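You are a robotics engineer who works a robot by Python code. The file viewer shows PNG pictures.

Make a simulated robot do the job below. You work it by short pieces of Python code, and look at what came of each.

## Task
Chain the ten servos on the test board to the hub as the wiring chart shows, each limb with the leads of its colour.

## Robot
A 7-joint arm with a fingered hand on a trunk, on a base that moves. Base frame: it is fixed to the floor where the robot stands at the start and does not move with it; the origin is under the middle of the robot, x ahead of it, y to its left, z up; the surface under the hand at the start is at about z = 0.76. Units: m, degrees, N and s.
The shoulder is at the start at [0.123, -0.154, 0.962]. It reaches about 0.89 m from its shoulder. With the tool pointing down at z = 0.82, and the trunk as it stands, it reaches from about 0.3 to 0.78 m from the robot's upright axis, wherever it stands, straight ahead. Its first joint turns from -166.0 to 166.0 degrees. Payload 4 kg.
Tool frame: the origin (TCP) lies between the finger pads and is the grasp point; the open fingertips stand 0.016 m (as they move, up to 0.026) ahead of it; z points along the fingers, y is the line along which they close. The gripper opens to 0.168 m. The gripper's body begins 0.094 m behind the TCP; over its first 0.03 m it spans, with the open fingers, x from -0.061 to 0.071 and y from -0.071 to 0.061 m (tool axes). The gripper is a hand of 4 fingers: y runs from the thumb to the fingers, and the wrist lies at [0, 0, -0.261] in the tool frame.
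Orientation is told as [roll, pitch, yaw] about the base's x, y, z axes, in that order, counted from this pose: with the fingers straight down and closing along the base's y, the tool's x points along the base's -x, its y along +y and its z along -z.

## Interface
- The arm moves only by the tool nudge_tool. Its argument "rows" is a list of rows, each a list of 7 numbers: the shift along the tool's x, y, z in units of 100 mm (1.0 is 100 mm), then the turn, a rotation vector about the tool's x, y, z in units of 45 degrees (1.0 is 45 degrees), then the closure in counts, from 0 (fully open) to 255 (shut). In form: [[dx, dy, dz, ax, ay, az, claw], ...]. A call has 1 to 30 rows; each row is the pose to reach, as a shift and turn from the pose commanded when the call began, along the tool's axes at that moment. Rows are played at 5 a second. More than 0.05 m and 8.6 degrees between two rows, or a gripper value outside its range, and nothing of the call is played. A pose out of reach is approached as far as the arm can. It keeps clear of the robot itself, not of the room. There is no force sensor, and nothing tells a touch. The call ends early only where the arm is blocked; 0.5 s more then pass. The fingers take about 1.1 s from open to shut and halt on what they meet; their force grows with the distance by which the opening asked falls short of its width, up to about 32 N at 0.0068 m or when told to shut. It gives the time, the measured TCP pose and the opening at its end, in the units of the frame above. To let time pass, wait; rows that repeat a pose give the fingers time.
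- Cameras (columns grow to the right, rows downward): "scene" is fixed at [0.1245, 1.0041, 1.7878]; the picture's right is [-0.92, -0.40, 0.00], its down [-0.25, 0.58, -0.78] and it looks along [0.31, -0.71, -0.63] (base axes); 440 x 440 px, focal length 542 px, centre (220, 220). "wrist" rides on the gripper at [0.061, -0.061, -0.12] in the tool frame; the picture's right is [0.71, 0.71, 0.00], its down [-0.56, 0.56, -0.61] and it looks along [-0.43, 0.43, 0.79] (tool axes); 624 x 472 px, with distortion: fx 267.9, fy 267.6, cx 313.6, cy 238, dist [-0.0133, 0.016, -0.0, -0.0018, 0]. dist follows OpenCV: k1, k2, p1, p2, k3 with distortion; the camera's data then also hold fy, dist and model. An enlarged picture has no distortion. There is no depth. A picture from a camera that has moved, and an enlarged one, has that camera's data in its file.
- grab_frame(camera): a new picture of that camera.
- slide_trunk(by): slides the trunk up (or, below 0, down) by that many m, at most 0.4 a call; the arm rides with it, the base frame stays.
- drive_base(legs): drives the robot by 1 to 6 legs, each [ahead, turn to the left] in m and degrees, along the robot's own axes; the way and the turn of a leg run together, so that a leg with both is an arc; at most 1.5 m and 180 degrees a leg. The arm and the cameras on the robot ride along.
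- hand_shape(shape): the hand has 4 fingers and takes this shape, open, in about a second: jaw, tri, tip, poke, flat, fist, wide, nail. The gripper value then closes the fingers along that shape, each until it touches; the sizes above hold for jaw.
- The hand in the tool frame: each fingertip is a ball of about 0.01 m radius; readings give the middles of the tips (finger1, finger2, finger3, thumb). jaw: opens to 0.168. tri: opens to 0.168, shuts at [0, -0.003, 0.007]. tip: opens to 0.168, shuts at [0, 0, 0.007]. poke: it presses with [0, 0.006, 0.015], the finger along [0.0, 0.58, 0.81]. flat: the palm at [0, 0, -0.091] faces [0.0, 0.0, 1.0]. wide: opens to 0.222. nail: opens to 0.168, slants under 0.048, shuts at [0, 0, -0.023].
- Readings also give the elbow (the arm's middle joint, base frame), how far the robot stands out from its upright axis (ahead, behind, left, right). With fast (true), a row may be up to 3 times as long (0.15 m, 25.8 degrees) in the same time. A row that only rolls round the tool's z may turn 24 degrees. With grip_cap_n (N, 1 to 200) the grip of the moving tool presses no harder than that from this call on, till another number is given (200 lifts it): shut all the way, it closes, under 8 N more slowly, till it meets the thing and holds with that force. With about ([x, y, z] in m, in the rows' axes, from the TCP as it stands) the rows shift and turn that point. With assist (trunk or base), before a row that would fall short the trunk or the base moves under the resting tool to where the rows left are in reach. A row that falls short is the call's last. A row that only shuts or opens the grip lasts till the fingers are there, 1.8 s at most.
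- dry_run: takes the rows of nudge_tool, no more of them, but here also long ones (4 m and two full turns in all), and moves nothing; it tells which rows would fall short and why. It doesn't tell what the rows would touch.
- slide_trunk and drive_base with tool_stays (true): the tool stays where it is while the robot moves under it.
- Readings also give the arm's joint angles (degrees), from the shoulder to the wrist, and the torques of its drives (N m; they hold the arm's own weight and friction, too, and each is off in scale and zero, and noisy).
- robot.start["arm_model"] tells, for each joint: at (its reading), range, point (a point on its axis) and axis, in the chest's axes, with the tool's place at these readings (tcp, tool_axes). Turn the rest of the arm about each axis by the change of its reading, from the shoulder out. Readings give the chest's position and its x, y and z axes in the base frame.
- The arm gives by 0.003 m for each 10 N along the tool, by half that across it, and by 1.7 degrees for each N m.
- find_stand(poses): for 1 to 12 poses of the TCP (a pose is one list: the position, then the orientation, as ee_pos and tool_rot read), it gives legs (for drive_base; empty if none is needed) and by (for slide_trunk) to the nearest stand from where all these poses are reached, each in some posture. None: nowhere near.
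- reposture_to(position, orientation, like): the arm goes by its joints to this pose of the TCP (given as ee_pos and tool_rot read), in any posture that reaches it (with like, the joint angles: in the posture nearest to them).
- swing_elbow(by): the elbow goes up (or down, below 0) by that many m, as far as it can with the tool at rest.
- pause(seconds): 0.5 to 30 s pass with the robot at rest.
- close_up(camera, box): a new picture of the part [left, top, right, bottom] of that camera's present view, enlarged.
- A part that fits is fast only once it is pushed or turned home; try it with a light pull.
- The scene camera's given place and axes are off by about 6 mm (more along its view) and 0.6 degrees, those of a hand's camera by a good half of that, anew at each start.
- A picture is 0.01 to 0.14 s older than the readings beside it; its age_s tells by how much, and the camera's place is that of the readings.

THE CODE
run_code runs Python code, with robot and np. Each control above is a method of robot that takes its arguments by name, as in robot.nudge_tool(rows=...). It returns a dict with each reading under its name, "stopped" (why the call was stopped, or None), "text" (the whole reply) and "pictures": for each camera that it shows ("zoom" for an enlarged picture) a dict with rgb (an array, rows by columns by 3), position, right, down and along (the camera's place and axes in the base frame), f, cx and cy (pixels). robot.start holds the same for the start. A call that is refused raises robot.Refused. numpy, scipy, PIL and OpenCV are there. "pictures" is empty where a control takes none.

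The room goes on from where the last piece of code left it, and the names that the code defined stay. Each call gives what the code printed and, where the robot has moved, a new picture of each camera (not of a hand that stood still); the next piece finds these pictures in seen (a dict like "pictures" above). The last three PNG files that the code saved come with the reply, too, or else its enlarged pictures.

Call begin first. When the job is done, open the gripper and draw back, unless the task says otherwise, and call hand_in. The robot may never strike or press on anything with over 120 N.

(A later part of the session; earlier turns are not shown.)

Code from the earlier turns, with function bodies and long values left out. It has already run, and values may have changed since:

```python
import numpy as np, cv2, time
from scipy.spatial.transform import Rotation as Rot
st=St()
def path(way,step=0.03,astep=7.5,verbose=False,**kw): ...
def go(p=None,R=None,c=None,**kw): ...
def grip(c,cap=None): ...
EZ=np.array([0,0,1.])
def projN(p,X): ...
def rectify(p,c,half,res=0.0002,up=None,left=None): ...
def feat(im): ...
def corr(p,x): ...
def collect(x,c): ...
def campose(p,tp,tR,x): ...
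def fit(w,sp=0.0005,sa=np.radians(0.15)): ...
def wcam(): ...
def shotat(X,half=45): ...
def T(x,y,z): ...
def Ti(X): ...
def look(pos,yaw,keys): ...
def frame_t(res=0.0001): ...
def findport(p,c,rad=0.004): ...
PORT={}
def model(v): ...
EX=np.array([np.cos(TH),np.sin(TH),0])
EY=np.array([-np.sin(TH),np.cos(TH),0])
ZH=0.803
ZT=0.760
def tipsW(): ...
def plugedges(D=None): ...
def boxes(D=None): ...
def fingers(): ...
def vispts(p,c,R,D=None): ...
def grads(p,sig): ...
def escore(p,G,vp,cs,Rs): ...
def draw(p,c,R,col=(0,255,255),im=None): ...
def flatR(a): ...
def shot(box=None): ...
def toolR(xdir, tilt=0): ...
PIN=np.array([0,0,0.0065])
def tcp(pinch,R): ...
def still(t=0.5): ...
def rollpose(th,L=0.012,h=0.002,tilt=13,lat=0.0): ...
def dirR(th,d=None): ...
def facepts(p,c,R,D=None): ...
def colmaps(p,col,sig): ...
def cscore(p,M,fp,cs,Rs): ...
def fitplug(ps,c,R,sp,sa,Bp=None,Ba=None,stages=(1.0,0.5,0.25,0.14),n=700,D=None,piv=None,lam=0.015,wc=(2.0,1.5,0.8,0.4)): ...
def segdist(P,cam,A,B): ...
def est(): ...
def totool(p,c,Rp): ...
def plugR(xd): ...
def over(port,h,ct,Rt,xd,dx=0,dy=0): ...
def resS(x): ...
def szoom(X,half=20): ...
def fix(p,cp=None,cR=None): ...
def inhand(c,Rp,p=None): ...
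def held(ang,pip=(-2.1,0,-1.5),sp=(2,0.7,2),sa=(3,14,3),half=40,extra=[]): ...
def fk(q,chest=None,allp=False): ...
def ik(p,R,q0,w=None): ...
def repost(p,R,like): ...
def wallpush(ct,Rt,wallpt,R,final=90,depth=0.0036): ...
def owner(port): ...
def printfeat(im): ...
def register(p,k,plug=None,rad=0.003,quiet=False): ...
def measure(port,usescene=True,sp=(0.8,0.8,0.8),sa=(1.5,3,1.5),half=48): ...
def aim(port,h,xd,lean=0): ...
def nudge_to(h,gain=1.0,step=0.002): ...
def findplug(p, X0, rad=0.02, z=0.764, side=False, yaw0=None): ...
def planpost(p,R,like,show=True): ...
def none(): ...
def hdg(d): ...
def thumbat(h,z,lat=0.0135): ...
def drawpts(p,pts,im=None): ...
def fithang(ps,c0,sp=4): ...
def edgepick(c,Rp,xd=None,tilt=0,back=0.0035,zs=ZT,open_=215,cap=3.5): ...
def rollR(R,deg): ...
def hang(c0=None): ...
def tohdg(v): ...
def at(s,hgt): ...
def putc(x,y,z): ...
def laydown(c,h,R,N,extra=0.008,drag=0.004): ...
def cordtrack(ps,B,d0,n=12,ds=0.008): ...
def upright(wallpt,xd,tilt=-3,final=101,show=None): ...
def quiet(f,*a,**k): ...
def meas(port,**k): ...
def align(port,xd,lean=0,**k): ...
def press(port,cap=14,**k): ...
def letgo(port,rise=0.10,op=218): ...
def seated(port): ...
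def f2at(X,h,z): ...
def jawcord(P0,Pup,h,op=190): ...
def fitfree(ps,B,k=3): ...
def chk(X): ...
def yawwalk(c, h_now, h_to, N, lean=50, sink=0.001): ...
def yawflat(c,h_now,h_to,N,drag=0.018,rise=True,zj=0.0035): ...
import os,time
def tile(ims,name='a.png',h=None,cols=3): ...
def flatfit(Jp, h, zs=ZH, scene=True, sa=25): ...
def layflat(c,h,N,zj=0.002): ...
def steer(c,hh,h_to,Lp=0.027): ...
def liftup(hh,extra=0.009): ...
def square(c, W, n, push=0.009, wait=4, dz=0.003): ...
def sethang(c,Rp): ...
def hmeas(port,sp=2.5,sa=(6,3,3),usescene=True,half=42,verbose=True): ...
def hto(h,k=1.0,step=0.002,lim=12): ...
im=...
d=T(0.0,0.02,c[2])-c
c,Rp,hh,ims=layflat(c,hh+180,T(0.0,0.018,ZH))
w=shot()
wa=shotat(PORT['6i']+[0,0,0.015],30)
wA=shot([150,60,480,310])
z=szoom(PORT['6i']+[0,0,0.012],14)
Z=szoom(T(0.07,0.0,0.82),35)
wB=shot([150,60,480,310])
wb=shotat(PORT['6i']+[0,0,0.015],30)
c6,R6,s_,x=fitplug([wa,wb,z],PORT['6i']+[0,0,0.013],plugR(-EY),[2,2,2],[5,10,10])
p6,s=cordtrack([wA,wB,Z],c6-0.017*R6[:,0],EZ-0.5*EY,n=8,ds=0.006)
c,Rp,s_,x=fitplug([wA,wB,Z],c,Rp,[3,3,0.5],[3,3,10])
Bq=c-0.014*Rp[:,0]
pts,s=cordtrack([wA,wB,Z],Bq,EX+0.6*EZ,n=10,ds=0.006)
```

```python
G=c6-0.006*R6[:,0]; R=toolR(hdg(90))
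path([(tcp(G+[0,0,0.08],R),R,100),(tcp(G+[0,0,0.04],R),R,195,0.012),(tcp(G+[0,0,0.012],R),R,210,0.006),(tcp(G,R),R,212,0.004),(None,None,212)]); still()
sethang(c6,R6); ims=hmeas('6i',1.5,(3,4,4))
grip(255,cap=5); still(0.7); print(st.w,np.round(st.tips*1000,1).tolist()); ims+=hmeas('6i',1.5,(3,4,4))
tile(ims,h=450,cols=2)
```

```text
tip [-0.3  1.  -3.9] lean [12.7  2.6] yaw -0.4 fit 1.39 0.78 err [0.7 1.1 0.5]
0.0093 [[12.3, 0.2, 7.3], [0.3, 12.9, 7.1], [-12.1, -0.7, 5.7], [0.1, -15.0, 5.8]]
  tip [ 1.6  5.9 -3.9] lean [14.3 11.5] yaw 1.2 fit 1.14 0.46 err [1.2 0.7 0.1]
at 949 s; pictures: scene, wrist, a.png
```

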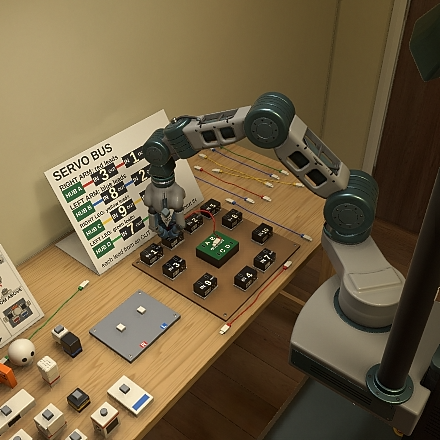

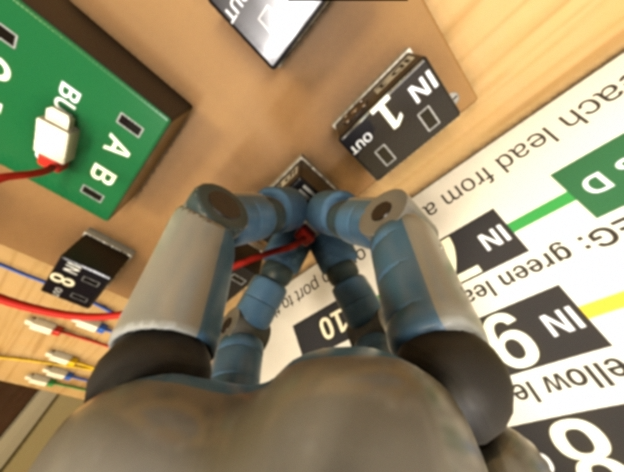

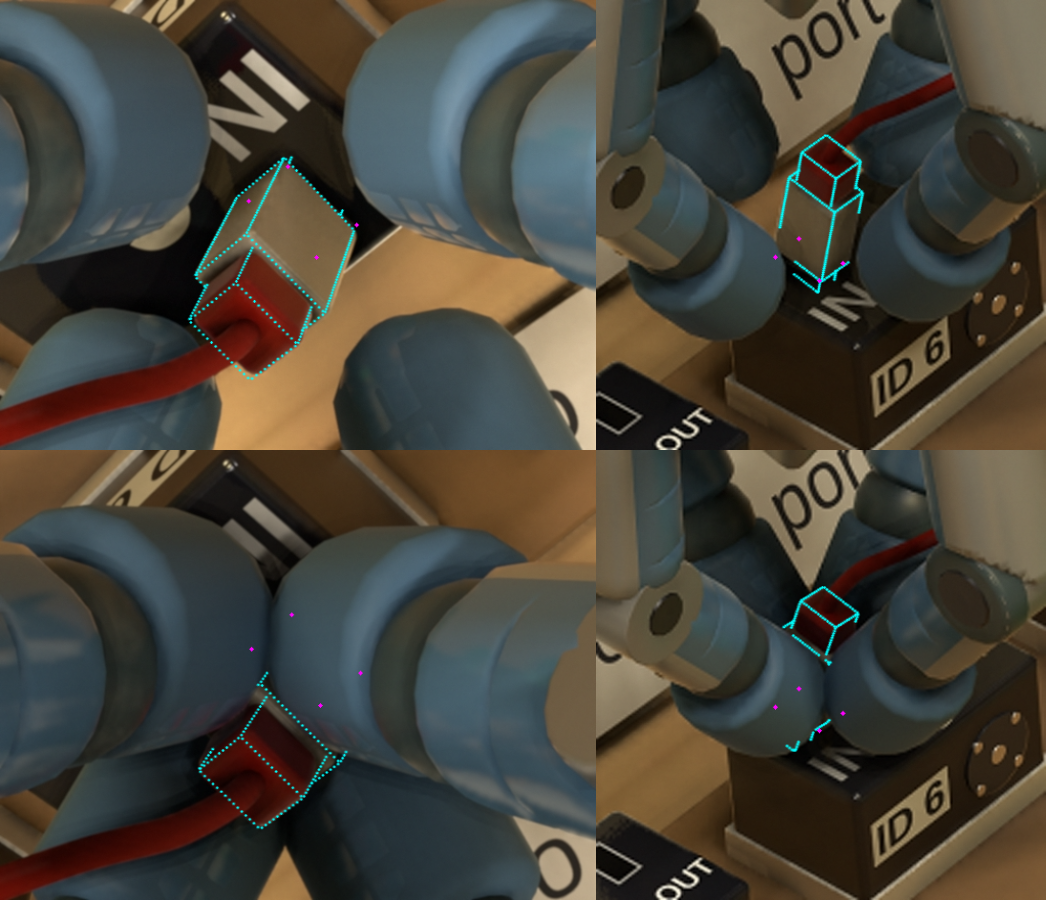

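```python
def gripc(): return st.p+st.R@np.r_[st.tips[[0,2],0].mean(),st.tips[[1,3],1].mean(),st.tips[:,2].mean()]
def rel(X,port): return np.round((Ti(X)-Ti(PORT[port]))*1000,1)
print(rel(gripc(),'6i'))
d=PORT['6i']-gripc(); d[2]=0
go(st.cp+d,step=0.0015); grip(255,cap=14); still(); print(rel(gripc(),'6i'),st.w)
for i in range(5):
    d=PORT['6i']-gripc(); d[2]=0
    go(st.cp+0.5*d-[0,0,0.002]); still(); ez=(st.p-st.cp)[2]*1000
    print(rel(gripc(),'6i'),'ez',round(ez,1),st.w)
    if ez>6.5: break
z=szoom(PORT['6i']+[0,0,0.012],14)
go(st.cp+[0,0,ez/1000],step=0.002); still(); print(rel(gripc(),'6i'),(st.p-st.cp)*1000)
grip(212); still(); sethang(PORT['6i']+[0,0,0.010],plugR(-EY)); ims=hmeas('6i',1.2,(3,4,4))
tile([z]+ims,h=450)
```

```text
[-4.7 -0.2 16.9]
[-1.5 -1.3 16.8] 0.0101
[-0.3 -0.8 18.3] ez 3.3 0.0101
[-0.1 -0.5 18. ] ez 5.0 0.0102
[-1.3  0.7 15.7] ez 4.7 0.0102
[-0.4 -0.1 14.5] ez 5.5 0.0101
[-0.1 -0.8 14.1] ez 6.7 0.0103
[ 0.1 -0.4 14.6] [-0.4971 -0.1763  0.8   ]
  tip [-0.2  0.5 -6.5] lean [0.7 1.2] yaw 1.0 fit 1.18 0.72 err [0.6 1.1 0.9]
at 960 s; pictures: scene, wrist, a.png
```

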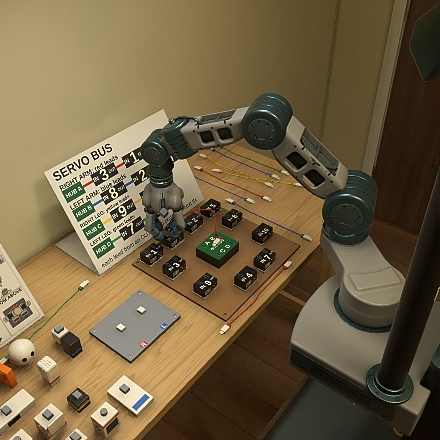

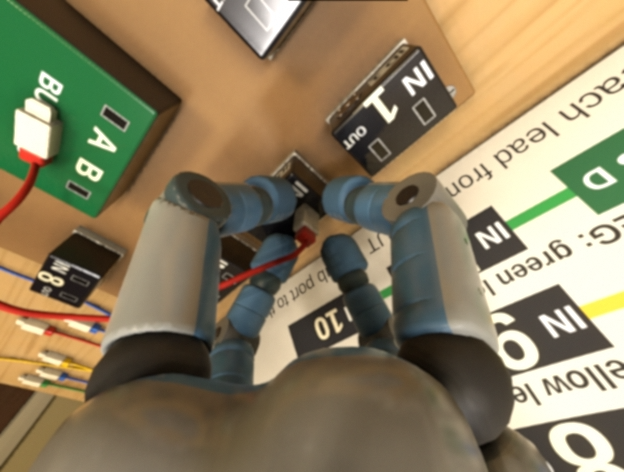

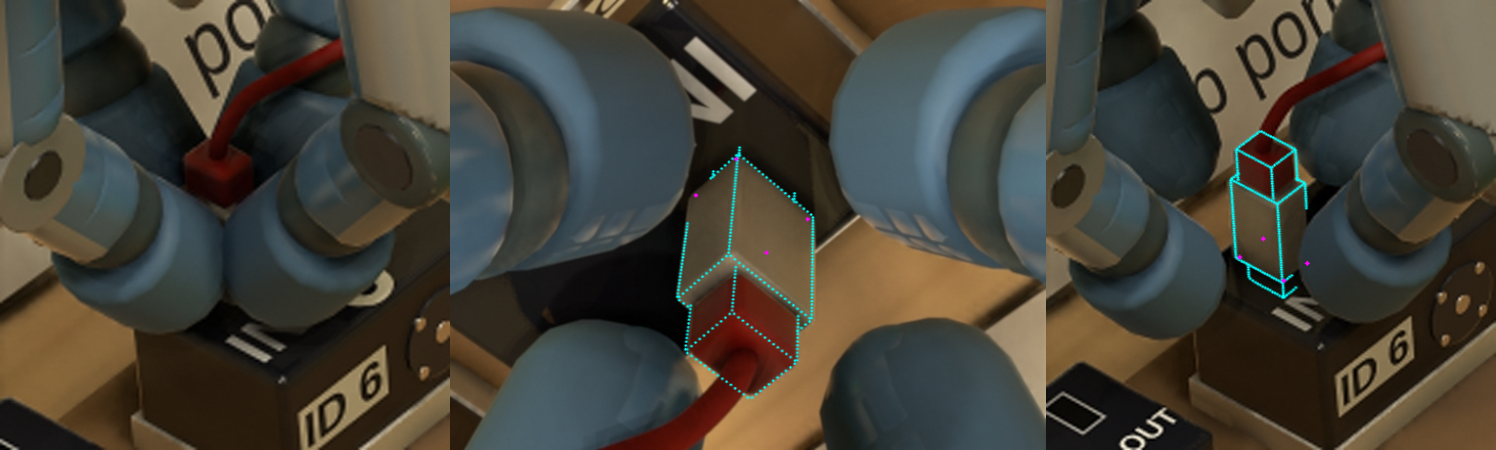

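```python
go(st.cp+[0,0,0.04],step=0.006); go(st.cp+[0,0,0.07],c=0,step=0.015)
def views(X,poses,half=60,scene=True,sh=25):
    ps=[]
    for p_,h in poses:
        go(p_,toolR(hdg(h))); still(); ps.append(shotat(X,half))
    if scene: ps.append(szoom(X,sh))
    return ps
X=T(0.008,-0.01,0.82)
ps=views(X,[(T(0.03,0.0,0.93),90),(T(0.0,-0.02,0.92),150),(T(0.0,0.0,0.92),200)],50)
c,Rp,s_,x=fitplug(ps,c,Rp,[3,3,0.5],[3,3,10]); Bq=c-0.014*Rp[:,0]; print(np.round(Ti(c),4),tohdg(Rp[:,0]),s_)
pts,s=cordtrack(ps,Bq,0.5*EX+EZ,n=12,ds=0.005); print(np.round([Ti(p) for p in pts],4))
tile([drawpts(p,pts,draw(p,c,Rp)) for p in ps],h=400,cols=4)
```

```text
[ 0.0038 -0.0024  0.8073] 98.73735057702251 1.8481102874219386
[[ 0.0059 -0.0162  0.8071]
 [ 0.0081 -0.0176  0.8114]
 [ 0.0108 -0.0176  0.8156]
 [ 0.0131 -0.0168  0.8199]
 [ 0.0154 -0.016   0.8243]
 [ 0.0172 -0.0153  0.8289]
 [ 0.0186 -0.0155  0.8337]
 [ 0.02   -0.0161  0.8385]
 [ 0.0209 -0.0176  0.8432]
 [ 0.0218 -0.0195  0.8477]
 [ 0.0232 -0.022   0.8518]
 [ 0.0246 -0.0244  0.856 ]
 [ 0.0266 -0.027   0.8597]]
at 970 s; pictures: scene, wrist, a.png
```

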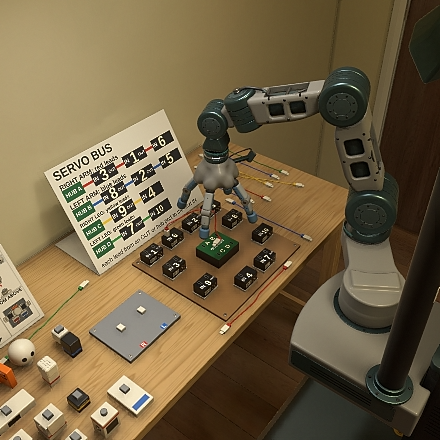

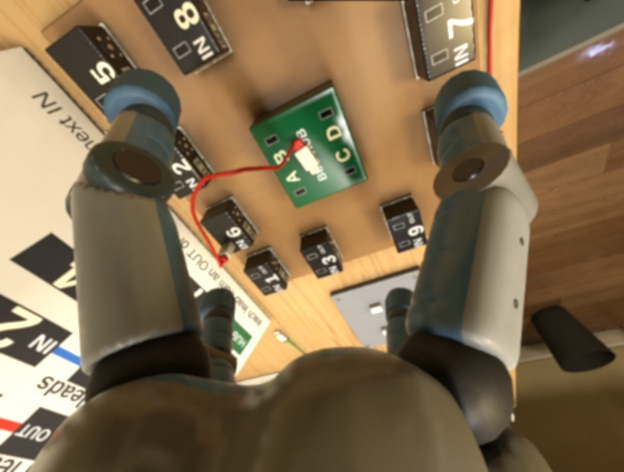

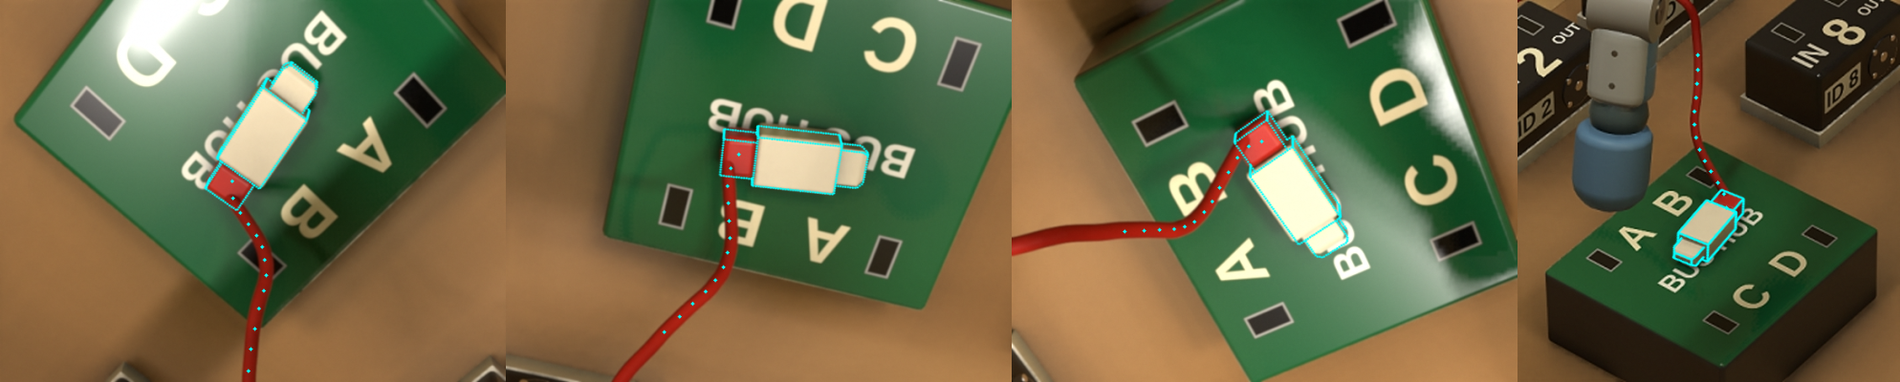

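```python
P0=T(0.0125,-0.0168,0.8215); R=toolR(hdg(95))
go(T(0.0,0.0,0.93),R)
path([(tcp(T(0.02,-0.02,0.90),R),R,150),(tcp(T(0.018,-0.018,0.85),R),R,200,0.012),(tcp(P0+[0,0,0.008],R),R,212,0.006),(tcp(P0,R),R,212,0.004),(None,None,212)]); still()
i1=shotat(P0,50); grip(255,cap=3); still(0.8); i2=shotat(P0,50); z2=szoom(P0,16); print(st.w,np.round(st.tips*1000,1).tolist(),(st.p-st.cp)*1000)
liftup(278.7,0.006); z3=szoom(st.p-[0,0,0.03],16); i3=shotat(st.p-[0,0,0.04],50)
tile([i1,i2,z2,i3,z3],h=450,cols=3)
```

```text
0.0009 [[8.8, -0.8, 8.6], [-0.2, 12.3, 8.8], [-11.3, 0.0, 8.8], [-0.8, -15.2, 6.4]] [0.4366 0.5247 3.9   ]
at 983 s; pictures: scene, wrist, a.png
```

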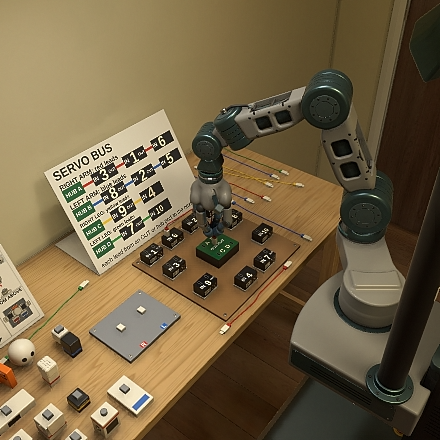

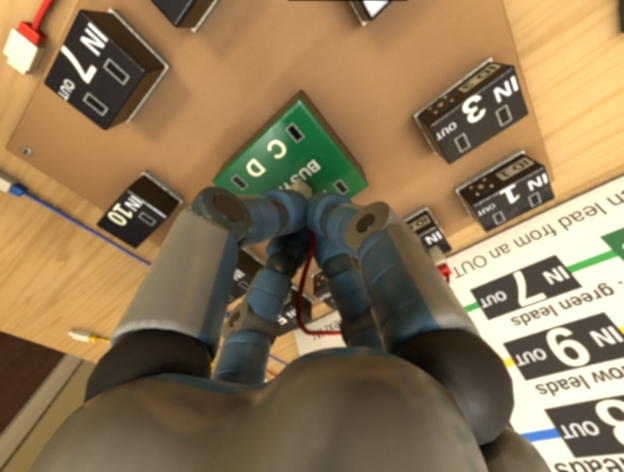

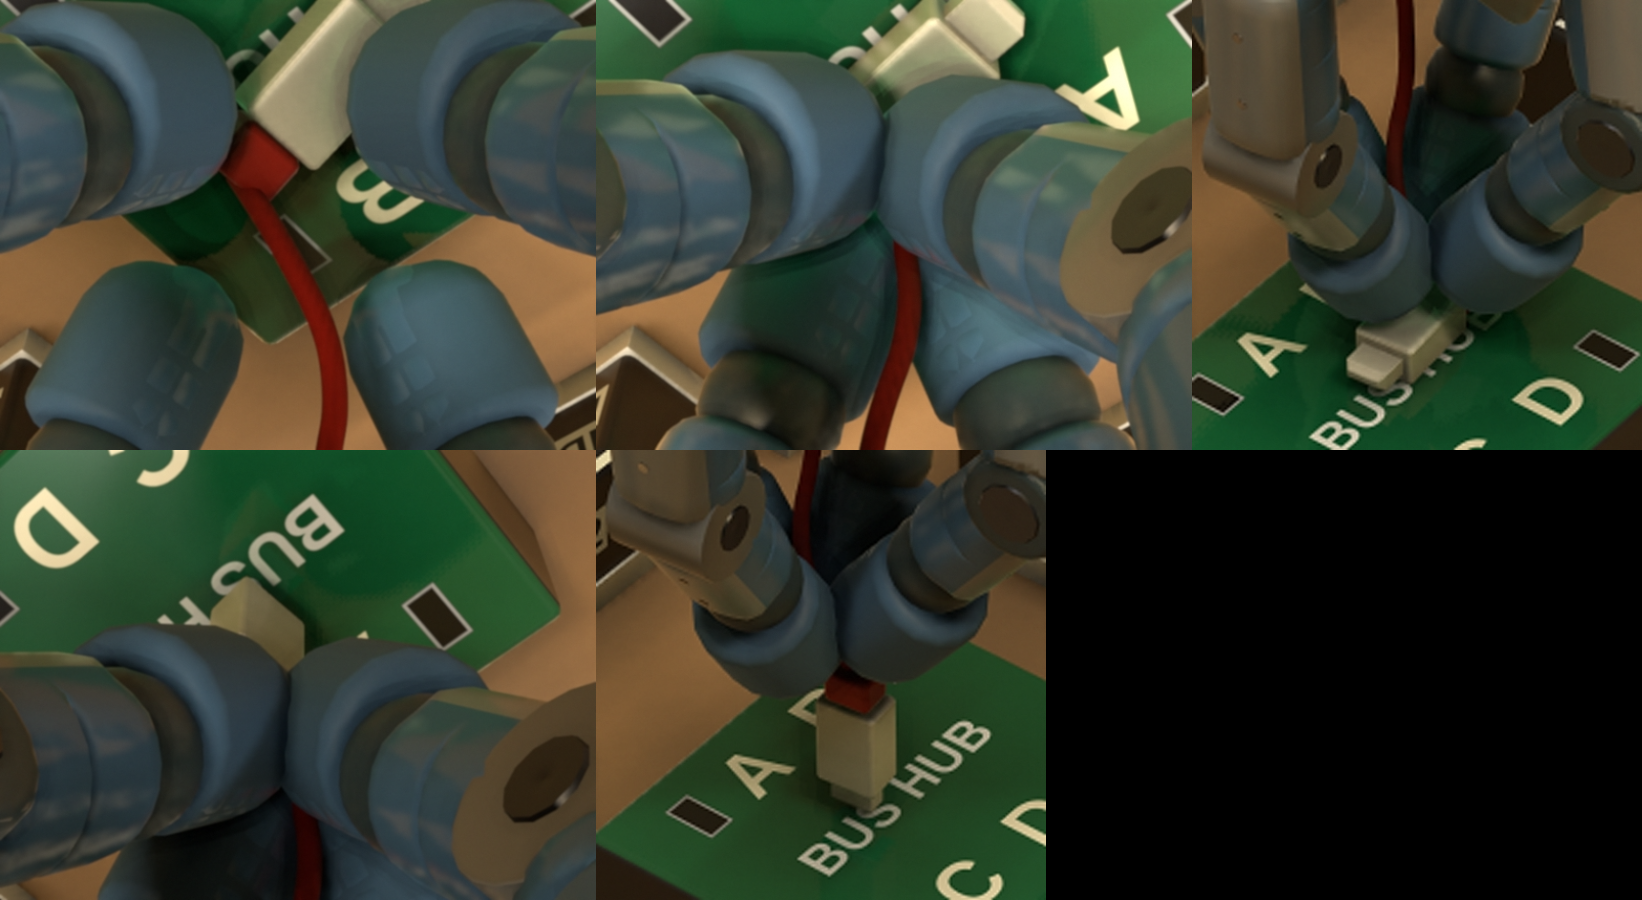

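```python
go(st.cp+[0,0,0.008],step=0.003); still(1.2)
def hang2(c0,sp=3,half=36):
    ps=[shotat(c0,half),szoom(c0,14)]; c,Rp,h=fithang(ps,c0,sp); sethang(c,Rp); st.fit=1.5; print('  in tool',np.round((st.ct-PIN)*1000,1)); return c,Rp,h,[draw(p,c,Rp) for p in ps]
c,Rp,hh,ims=hang2(gripc()-[0,0,0.033]-0.004*EX)
print(st.w,np.round(st.tips*1000,1).tolist())
tile(ims,h=450)
```

```text
hanging at [0.0019 0.0083 0.8299] face normal 95.8 down 88 fit 1.86
  in tool [-2.2 -6.6 36.9]
0.0 [[8.8, -0.8, 8.6], [0.2, 11.8, 9.9], [-9.5, 0.3, 9.8], [-0.1, -13.0, 5.3]]
at 985 s; pictures: scene, wrist, a.png
```

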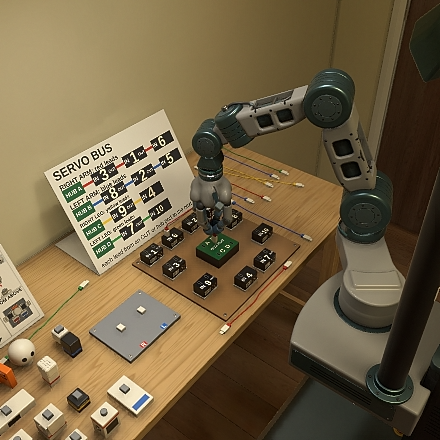

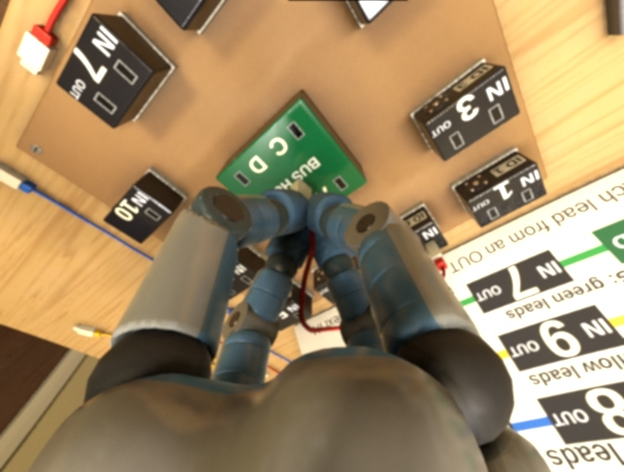

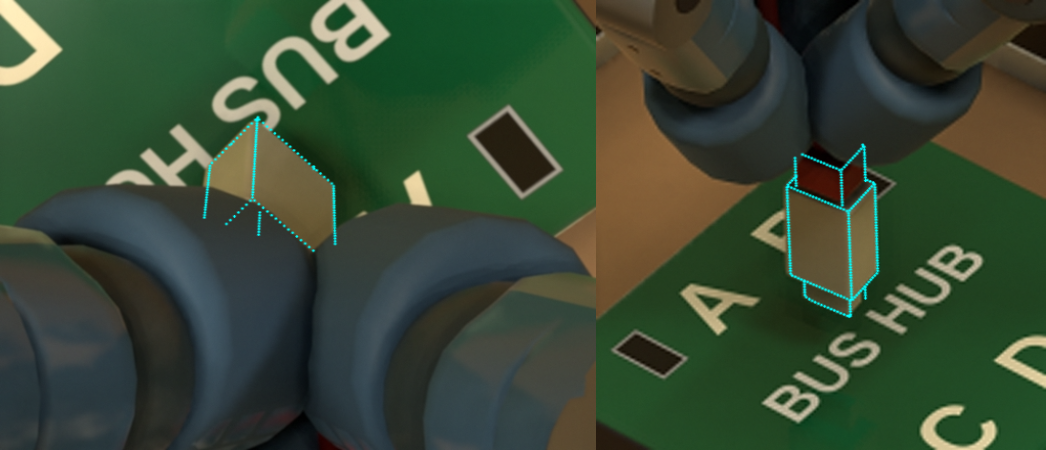

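```python
def regrab(c,zs=ZH,a=0.006,cap=6,gap=0.0008):
    d=np.r_[0,0,zs+0.017+gap-c[2]]; go(st.cp+d,step=0.003); still(0.6); c=c+d-[0,0,gap]
    err=st.p-st.cp; p0=st.cp.copy(); J=tcp(c+[0,0,0.016],st.cR)-err; F=tcp(c+[0,0,a],st.cR)-err
    path([(None,None,234),((p0+J)/2,None,226),(J,None,222),(F,None,222),(None,None,222),(None,None,255),(None,None,255)],grip_cap_n=cap); still(0.6)
    print('regrab w',st.w,np.round(st.tips*1000,1).tolist(),np.round((st.p-st.cp)*1000,1)); return c
c=regrab(c); z1=szoom(c,16); w1=shotat(c+[0,0,0.01],36)
go(st.cp+[0,0,0.015],step=0.004); still(); z2=szoom(c+[0,0,0.015],16); w2=shotat(c+[0,0,0.025],36); print(st.w)
tile([z1,w1,z2,w2],h=450,cols=2)
```

```text
regrab w 0.0 [[10.5, -0.4, 7.8], [0.1, 10.0, 7.9], [-10.5, 0.1, 9.4], [-0.1, -10.2, 7.9]] [ 1.3 -0.8 -0.2]
0.0
at 993 s; pictures: scene, wrist, a.png
```

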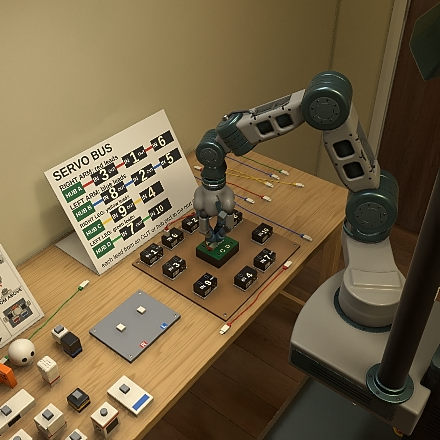

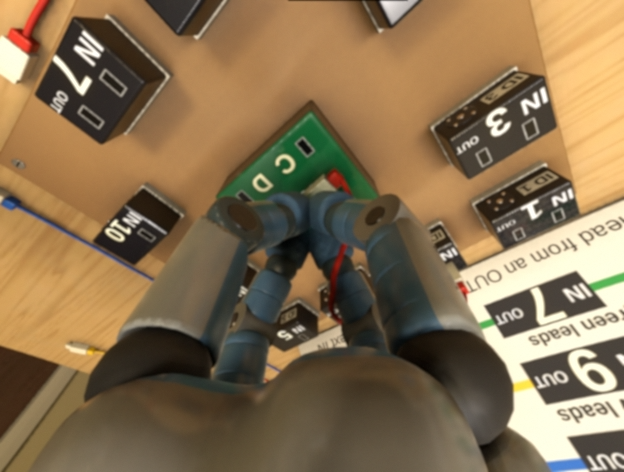

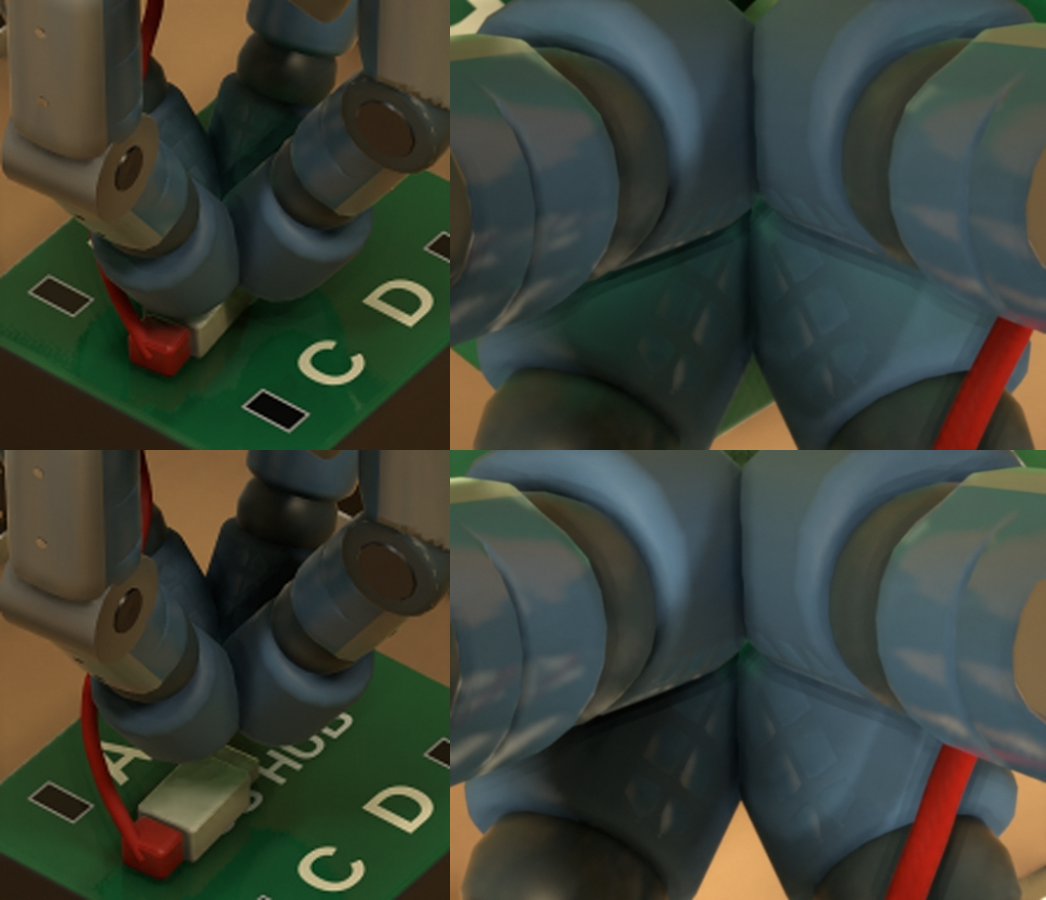

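```python
go(st.cp+[0,0,0.02]-0.02*EX-0.02*EY,step=0.006); go(st.cp+[0,0,0.05]-0.02*EX,c=100,step=0.012); grip(0)
X=T(0.005,0.02,0.82)
ps=views(X,[(T(0.0,0.02,0.93),90),(T(0.0,0.0,0.92),150),(T(0.0,0.01,0.92),200)],50)
c,Rp=findplug(ps[1],T(0.0,0.02,ZH+0.004),0.02,ZH+0.004)
c,Rp,s_,x=fitplug(ps,c,Rp,[2,2,0.5],[3,3,10]); Bq=c-0.014*Rp[:,0]; print(np.round(Ti(c),4),tohdg(Rp[:,0]),s_)
pts,s=cordtrack(ps,Bq,0.5*EX+EZ,n=14,ds=0.005); print(np.round([Ti(p) for p in pts],4))
tile([drawpts(p,pts,draw(p,c,Rp)) for p in ps],h=400,cols=4)
```

```text
plug at [0.0045 0.0091 0.807 ] heading in table frame -74.2 fit 0.66 1.56 0.76
[0.0045 0.0092 0.8073] -73.75001024959921 1.014399570469285
[[0.0006 0.0226 0.8079]
 [0.0024 0.0248 0.8121]
 [0.0042 0.0258 0.8166]
 [0.0059 0.0255 0.8213]
 [0.0074 0.0252 0.8261]
 [0.0087 0.0248 0.8309]
 [0.0097 0.024  0.8357]
 [0.0107 0.0222 0.8402]
 [0.0106 0.0188 0.8439]
 [0.0107 0.0154 0.8476]
 [0.0102 0.0123 0.8515]
 [0.0102 0.0095 0.8556]
 [0.0105 0.0063 0.8595]
 [0.0107 0.0032 0.8634]
 [0.0109 0.0002 0.8674]]
at 1004 s; pictures: scene, wrist, a.png
```

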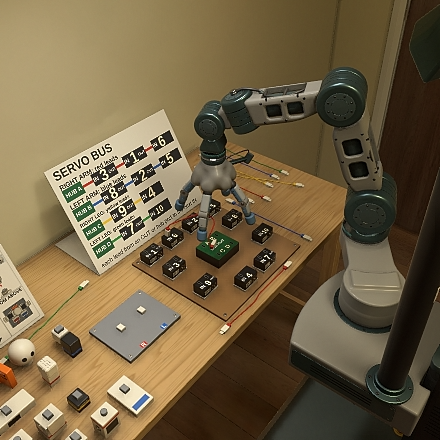

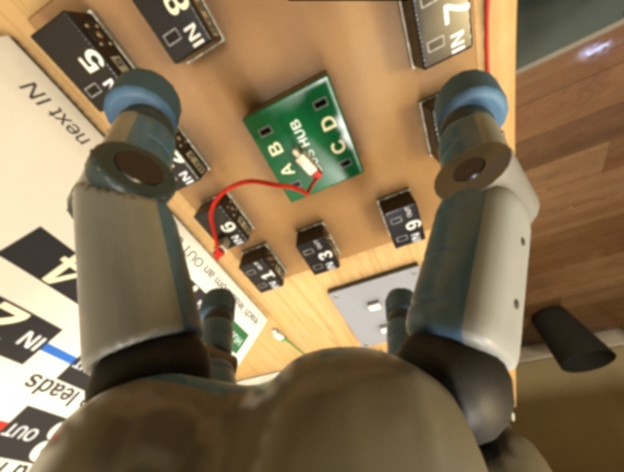

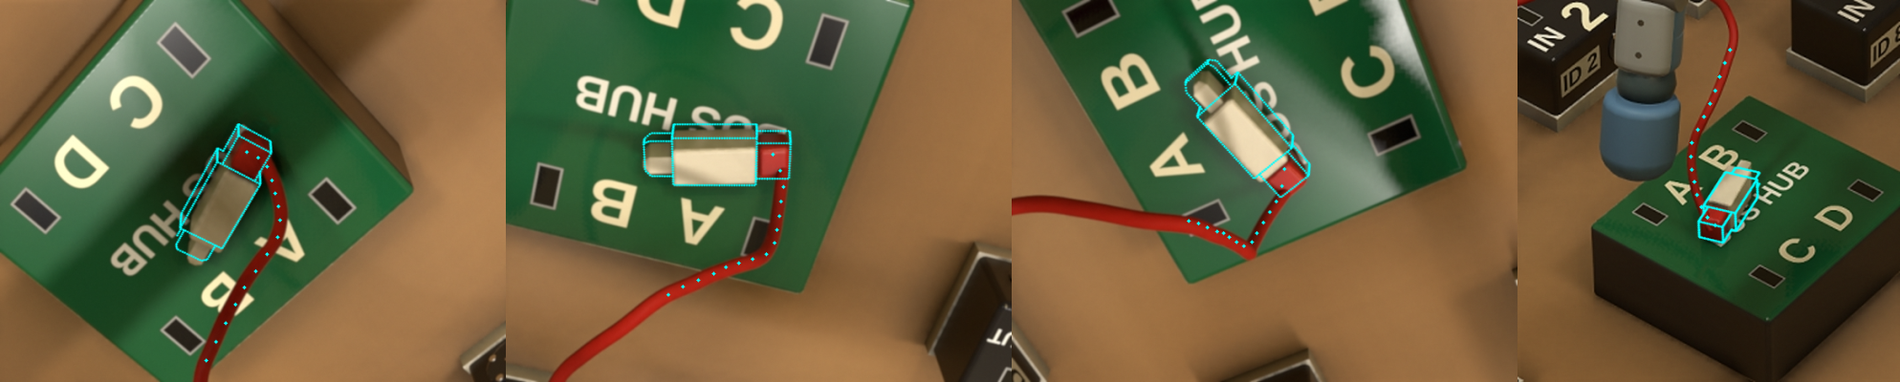

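```python
P0=T(0.0055,0.0258,ZH+0.0245); R=toolR(hdg(62))
go(T(0.0,0.02,0.94),R)
path([(tcp(T(0.008,0.012,0.90),R),R,150),(tcp(T(0.008,0.018,0.86),R),R,195,0.012),(tcp(P0+[0,0,0.008],R),R,210,0.006),(tcp(P0,R),R,212,0.004),(None,None,212)]); still()
i1=shotat(P0,50); grip(255,cap=3); still(0.8); print(st.w,np.round(st.tips*1000,1).tolist(),(st.p-st.cp)*1000)
liftup(106,0.008); z3=szoom(st.p-[0,0,0.03],16)
c,Rp,hh,ims=hang2(gripc()-[0,0,0.033]-0.002*EX)
tile([i1,z3]+ims,h=450,cols=2)
```

```text
0.0 [[11.0, -0.4, 10.0], [0.0, 10.2, 9.0], [-12.3, 0.0, 10.0], [-0.7, -7.3, 10.1]] [ 0.4652 -0.5039 -0.7   ]
hanging at [ 0.0225 -0.0034  0.824 ] face normal 97.4 down 84 fit 0.29
  in tool [ 1.9  9.1 42.8]
at 1022 s; pictures: scene, wrist, a.png
```

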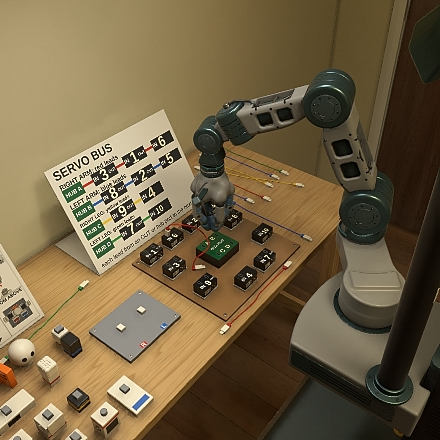

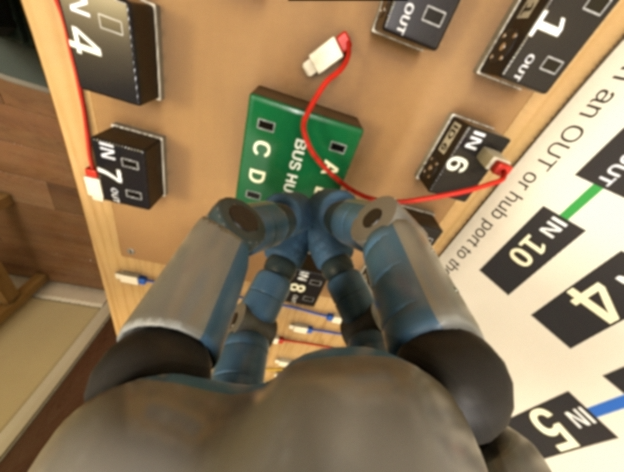

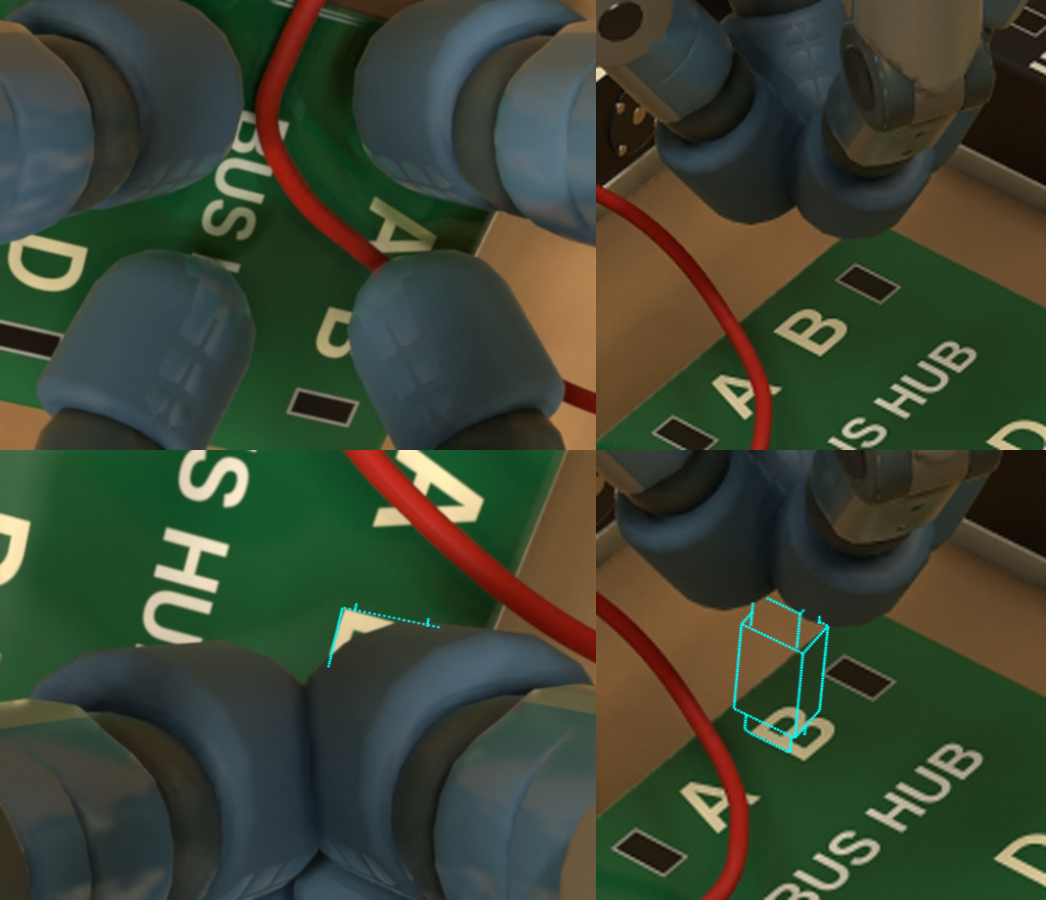

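```python
go(st.cp+[0,0,0.06],step=0.015); grip(0)
X=T(0.05,0.05,0.81)
def wviews(poses,box=(140,20,490,285)):
    ps=[]
    for p_,h in poses:
        go(p_,toolR(hdg(h))); still(); ps.append(shot(list(box)))
    return ps
ps=wviews([(T(0.04,0.04,0.95),60),(T(0.04,0.04,0.95),120),(T(0.02,0.06,0.95),180)])+[szoom(X,35)]
c,Rp=findplug(ps[1],T(0.012,0.085,0.774),0.03,0.774)
c,Rp,s_,x=fitplug(ps[:3],c,Rp,[2,2,0.5],[3,3,10]); Bq=c-0.014*Rp[:,0]; print(np.round(Ti(c),4),tohdg(Rp[:,0]),s_)
pts,s=cordtrack(ps,Bq,EZ-0.5*EY,n=29,ds=0.008); print(np.round([Ti(p) for p in pts],3))
tile([drawpts(p,pts,draw(p,c,Rp)) for p in ps],h=450,cols=2)
```

```text
plug at [0.0009 0.0759 0.774 ] heading in table frame -130.2 fit 0.85 2.36 0.93
[0.0015 0.0757 0.7738] -130.68093467788154 2.0882425492933905
[[ 0.011  0.086  0.773]
 [ 0.014  0.085  0.78 ]
 [ 0.015  0.08   0.786]
 [ 0.014  0.076  0.794]
 [ 0.012  0.073  0.8  ]
 [ 0.007  0.068  0.805]
 [ 0.003  0.063  0.81 ]
 [ 0.001  0.057  0.814]
 [-0.001  0.05   0.818]
 [-0.003  0.043  0.821]
 [-0.001  0.036  0.824]
 [ 0.004  0.029  0.825]
 [ 0.01   0.024  0.824]
 [ 0.017  0.02   0.825]
 [ 0.024  0.016  0.826]
 [ 0.031  0.013  0.828]
 [ 0.039  0.012  0.83 ]
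 [ 0.046  0.011  0.833]
 [ 0.054  0.011  0.835]
 [ 0.061  0.013  0.837]
 [ 0.069  0.016  0.839]
 [ 0.076  0.019  0.84 ]
 [ 0.082  0.024  0.841]
 [ 0.088  0.028  0.844]
 [ 0.094  0.033  0.845]
 [ 0.101  0.037  0.845]
 [ 0.108  0.042  0.845]
 [ 0.114  0.047  0.845]
 [ 0.12   0.051  0.843]
 [ 0.125  0.054  0.837]]
at 1033 s; pictures: scene, wrist, a.png
```

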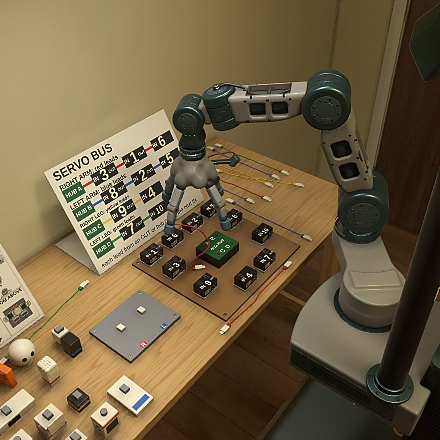

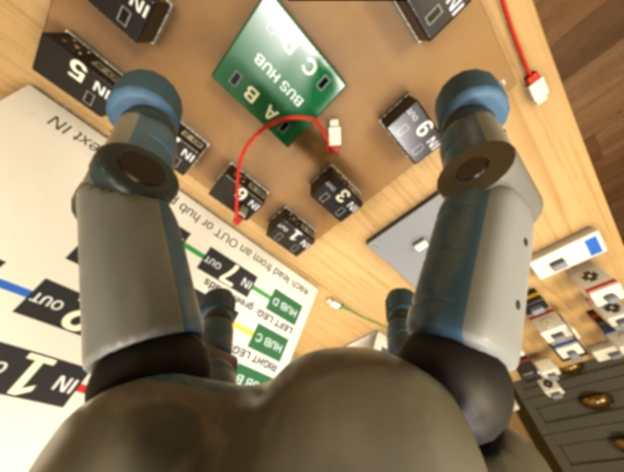

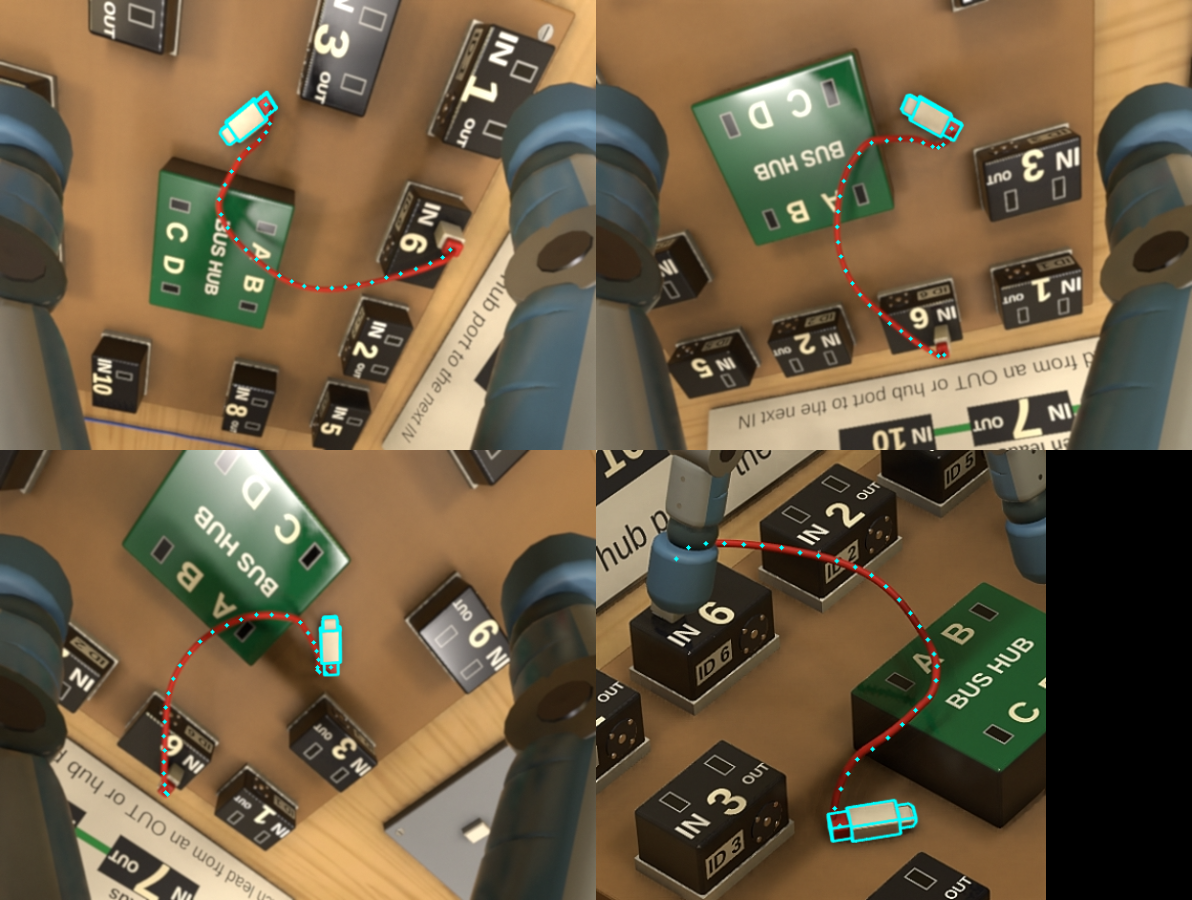

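```python
BT=np.stack([EX,EY,EZ])  # base -> table axes
O_T=T(0,0,0)
def TiN(X): return (np.asarray(X)-O_T)@BT.T
SERV={'1':(0.1317,0.1251),'6':(0.1317,0.042),'2':(0.1317,-0.042),'5':(0.1317,-0.1251),'3':(0.0517,0.1251),'8':(0.0517,-0.1251),'9':(-0.0538,0.1251),'10':(-0.0538,-0.1251),'4':(-0.1187,0.042),'7':(-0.1187,-0.042)}
BOX=[((x-0.025,y-0.0268,0.76),(x+0.0094,y+0.0268,ZH)) for x,y in SERV.values()]+[((-0.0395,-0.0447,0.76),(0.0395,0.0447,ZH)),((-0.17,-0.17,0.7),(0.17,0.17,0.770)),((-0.195,-0.494,0.7),(0.5,1.0,ZT)),((-0.066,0.227,0.7),(0.075,0.39,0.770))]
SEATED={'6i':'red'}; CORDS={}
def boxdist(X,skip=()):
    Y=TiN(X); bs=BOX+[(tuple(Ti(PORT[k])-[0.006,0.004,0]),tuple(Ti(PORT[k])+[0.006,0.004,0.027])) for k in SEATED if k not in skip]
    lo=np.array([b[0] for b in bs]); hi=np.array([b[1] for b in bs])
    d=np.maximum(lo-Y[...,None,:],Y[...,None,:]-hi); dd=np.linalg.norm(np.maximum(d,0),axis=-1)+np.minimum(d.max(-1),0)
    ch=np.where((Y[...,1]>-0.2)&(Y[...,1]<0.26),(0.2+0.58*(Y[...,2]-0.76)-Y[...,0])*0.865,1)
    return np.minimum(dd.min(-1),ch)
def handpts(tips):
    P=[];Rr=[];F=[]
    for k,t in enumerate(np.array(tips,float)):
        rad=np.r_[t[:2]/np.linalg.norm(t[:2]),0]; base=rad*0.045+[0,0,-0.094]
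        d=t-base; L=np.linalg.norm(d); h=np.sqrt(max(0,0.0635**2-(L/2)**2)); n=np.array([rad[0]*d[2],rad[1]*d[2],-(d@rad)])/L; kn=(t+base)/2+n*h
        for s in np.linspace(0,1,9): P.append(t+(kn-t)*s); Rr.append(0.0102 if s==0 else 0.0115); F.append(k)
        for s in np.linspace(0,1,7)[1:]: P.append(kn+(base-kn)*s); Rr.append(0.0125); F.append(k)
    P.append([0,0,-0.14]); Rr.append(0.055); F.append(4)
    return np.array(P),np.array(Rr),np.array(F)
def jawtips(w): r=w/2+0.01; return [[r,0,0.0065],[0,r,0.0065],[-r,0,0.0065],[0,-r,0.0065]]
def tiptips(w,side=(0.123,-0.012)): r=w/2+0.01; return [[side[0],0,side[1]],[0,r,0.0065],[-side[0],0,side[1]],[0,-r,0.0065]]
def dense(pts,ds=0.003):
    pts=np.array(pts); s=np.r_[0,np.cumsum(np.linalg.norm(np.diff(pts,axis=0),axis=1))]; u=np.arange(0,s[-1],ds)
    return np.stack([np.interp(u,s,pts[:,k]) for k in range(3)],1)
def plugpts(c,Rp): return c+np.array([[a,w,t] for a in(-15,-10,-5,0,5,10) for w in(-6,0,6) for t in(-4,4)])/1000@Rp.T
def ptsclear(H,Rr,pts): return (np.linalg.norm(H[:,None]-pts[None],axis=-1)-Rr[:,None]).min()
def tiltR(h,tdir,t): return Rot.from_rotvec(np.radians(t)*np.cross(EZ,hdg(tdir))).as_matrix()@toolR(hdg(h))  # wrist leans toward heading tdir
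def othercords(): return np.vstack([dense(v) for v in CORDS.values()]) if CORDS else np.zeros((1,3))
def plangrip(pts,c,Rp,smin=0.014,smax=0.07,ws=(0.022,0.028),hs=range(60,150,10),tmax=20,top=4):
    D=dense(pts,0.002); cord=np.vstack([dense(pts),othercords()]); PP=plugpts(c,Rp); out=[]
    for w in ws:
        P,Rr,F=handpts(jawtips(w)); P0,R0_,_=handpts([[t[0],t[1],0.009] for t in jawtips(0.001)])
        for i in range(int(smin/0.002),int(smax/0.002),2):
            g=D[i]; d=D[i+4]-D[i-4]; d/=np.linalg.norm(d); td=tohdg(d)
            for t,tdir in [(0,0)]+[(t,td+k) for t in (10,20,30) if t<=tmax for k in(-60,0,60)]:
                for h in hs:
                    R=tiltR(h,tdir,t); p=tcp(g,R); H=p+P@R.T; b=(boxdist(H)-Rr).min()
                    if b<0.0015: continue
                    H0=p+P0@R.T; b0=min((boxdist(H0)-R0_).min(),ptsclear(H0,R0_,PP),ptsclear(H,Rr,PP))
                    if b0<-0.0005: continue
                    k=min(ptsclear(H-R[:,2]*u,Rr,cord) for u in np.arange(0,0.09,0.008))-0.0015
                    al=np.degrees(np.arccos(-R[:,2]@d))
                    out.append((min(k,0.004)*2000+min(b,0.004)*700-i*2*0.35-max(al-20,0)*0.2-t*0.05,i*2,h,round(tdir),t,w,round(b*1000,1),round(k*1000,1),round(al),g,R))
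    out.sort(key=lambda o:-o[0])
    for o in out[:top]: print('score %.1f s %d h %d tdir %d tilt %d w %.3f box %.1f cord %.1f align %d'%o[:9],np.round(Ti(o[9]),4))
    return out
t0=time.time(); out=plangrip(pts,c,Rp,top=8); print(time.time()-t0)
```

```text
score -23.6 s 66 h 70 tdir -160 tilt 10 w 0.028 box 3.3 cord 3.0 align 61 [-0.0018  0.0485  0.8192]
score -23.8 s 58 h 140 tdir 0 tilt 0 w 0.028 box 2.2 cord 1.3 align 59 [0.     0.0553 0.8154]
score -23.9 s 62 h 60 tdir 0 tilt 0 w 0.028 box 4.3 cord 1.7 align 62 [-0.001   0.052   0.8175]
score -24.0 s 66 h 70 tdir -100 tilt 10 w 0.028 box 1.9 cord 2.7 align 56 [-0.0018  0.0485  0.8192]
score -26.3 s 66 h 60 tdir -160 tilt 10 w 0.022 box 3.2 cord 1.6 align 61 [-0.0018  0.0485  0.8192]
score -26.4 s 66 h 60 tdir -160 tilt 10 w 0.028 box 2.8 cord 1.7 align 61 [-0.0018  0.0485  0.8192]
score -26.5 s 66 h 60 tdir 0 tilt 0 w 0.028 box 6.0 cord 1.5 align 66 [-0.0018  0.0485  0.8192]
score -26.7 s 62 h 140 tdir 0 tilt 0 w 0.022 box 4.3 cord 0.3 align 62 [-0.001   0.052   0.8175]
1.8631200790405273
at 1033 s; pictures: none, as the robot has not moved
```

```python
def claww(w): return int(round(255*(1-w/0.168)))
def dogrip(o,cap=3,up=0.085):
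    g,R,w=o[9],o[10],o[5]; cl=claww(w); p=tcp(g,R)
    go(np.r_[st.cp[:2],max(st.cp[2],0.94)]); go(np.r_[(p-R[:,2]*up)[:2],st.cp[2]],R,cl)
    path([(p-R[:,2]*up,R,cl,0.02),(p-R[:,2]*0.02,R,cl,0.012),(p,R,cl,0.005),(None,None,cl)]); still()
    im=shotat(g,50); grip(255,cap=cap); still(0.8); print('grip',st.w,np.round(st.tips*1000,1).tolist(),np.round((st.p-st.cp)*1000,1)); return im
i1=dogrip(out[2])
path([(st.cp+[0,0,0.03]+0.005*EY,None,255,0.006),(st.cp+[0,0,0.085],None,255,0.008)]); go(T(0.0,-0.01,st.cp[2]),step=0.008); still(1.5)
c,Rp,hh,ims=hang(gripc()-[0,0,0.065]+0.015*EY)
tile([i1]+ims,h=450)
```

```text
grip 0.0001 [[11.8, 0.6, 10.9], [0.3, 10.9, 9.0], [-12.3, 0.3, 10.1], [0.5, -8.7, 10.0]] [-0.2 -0.4  0.6]
hanging at [0.0005 0.015  0.8208] face normal 12.3 down 66 fit 2.55
at 1050 s; pictures: scene, wrist, a.png
```

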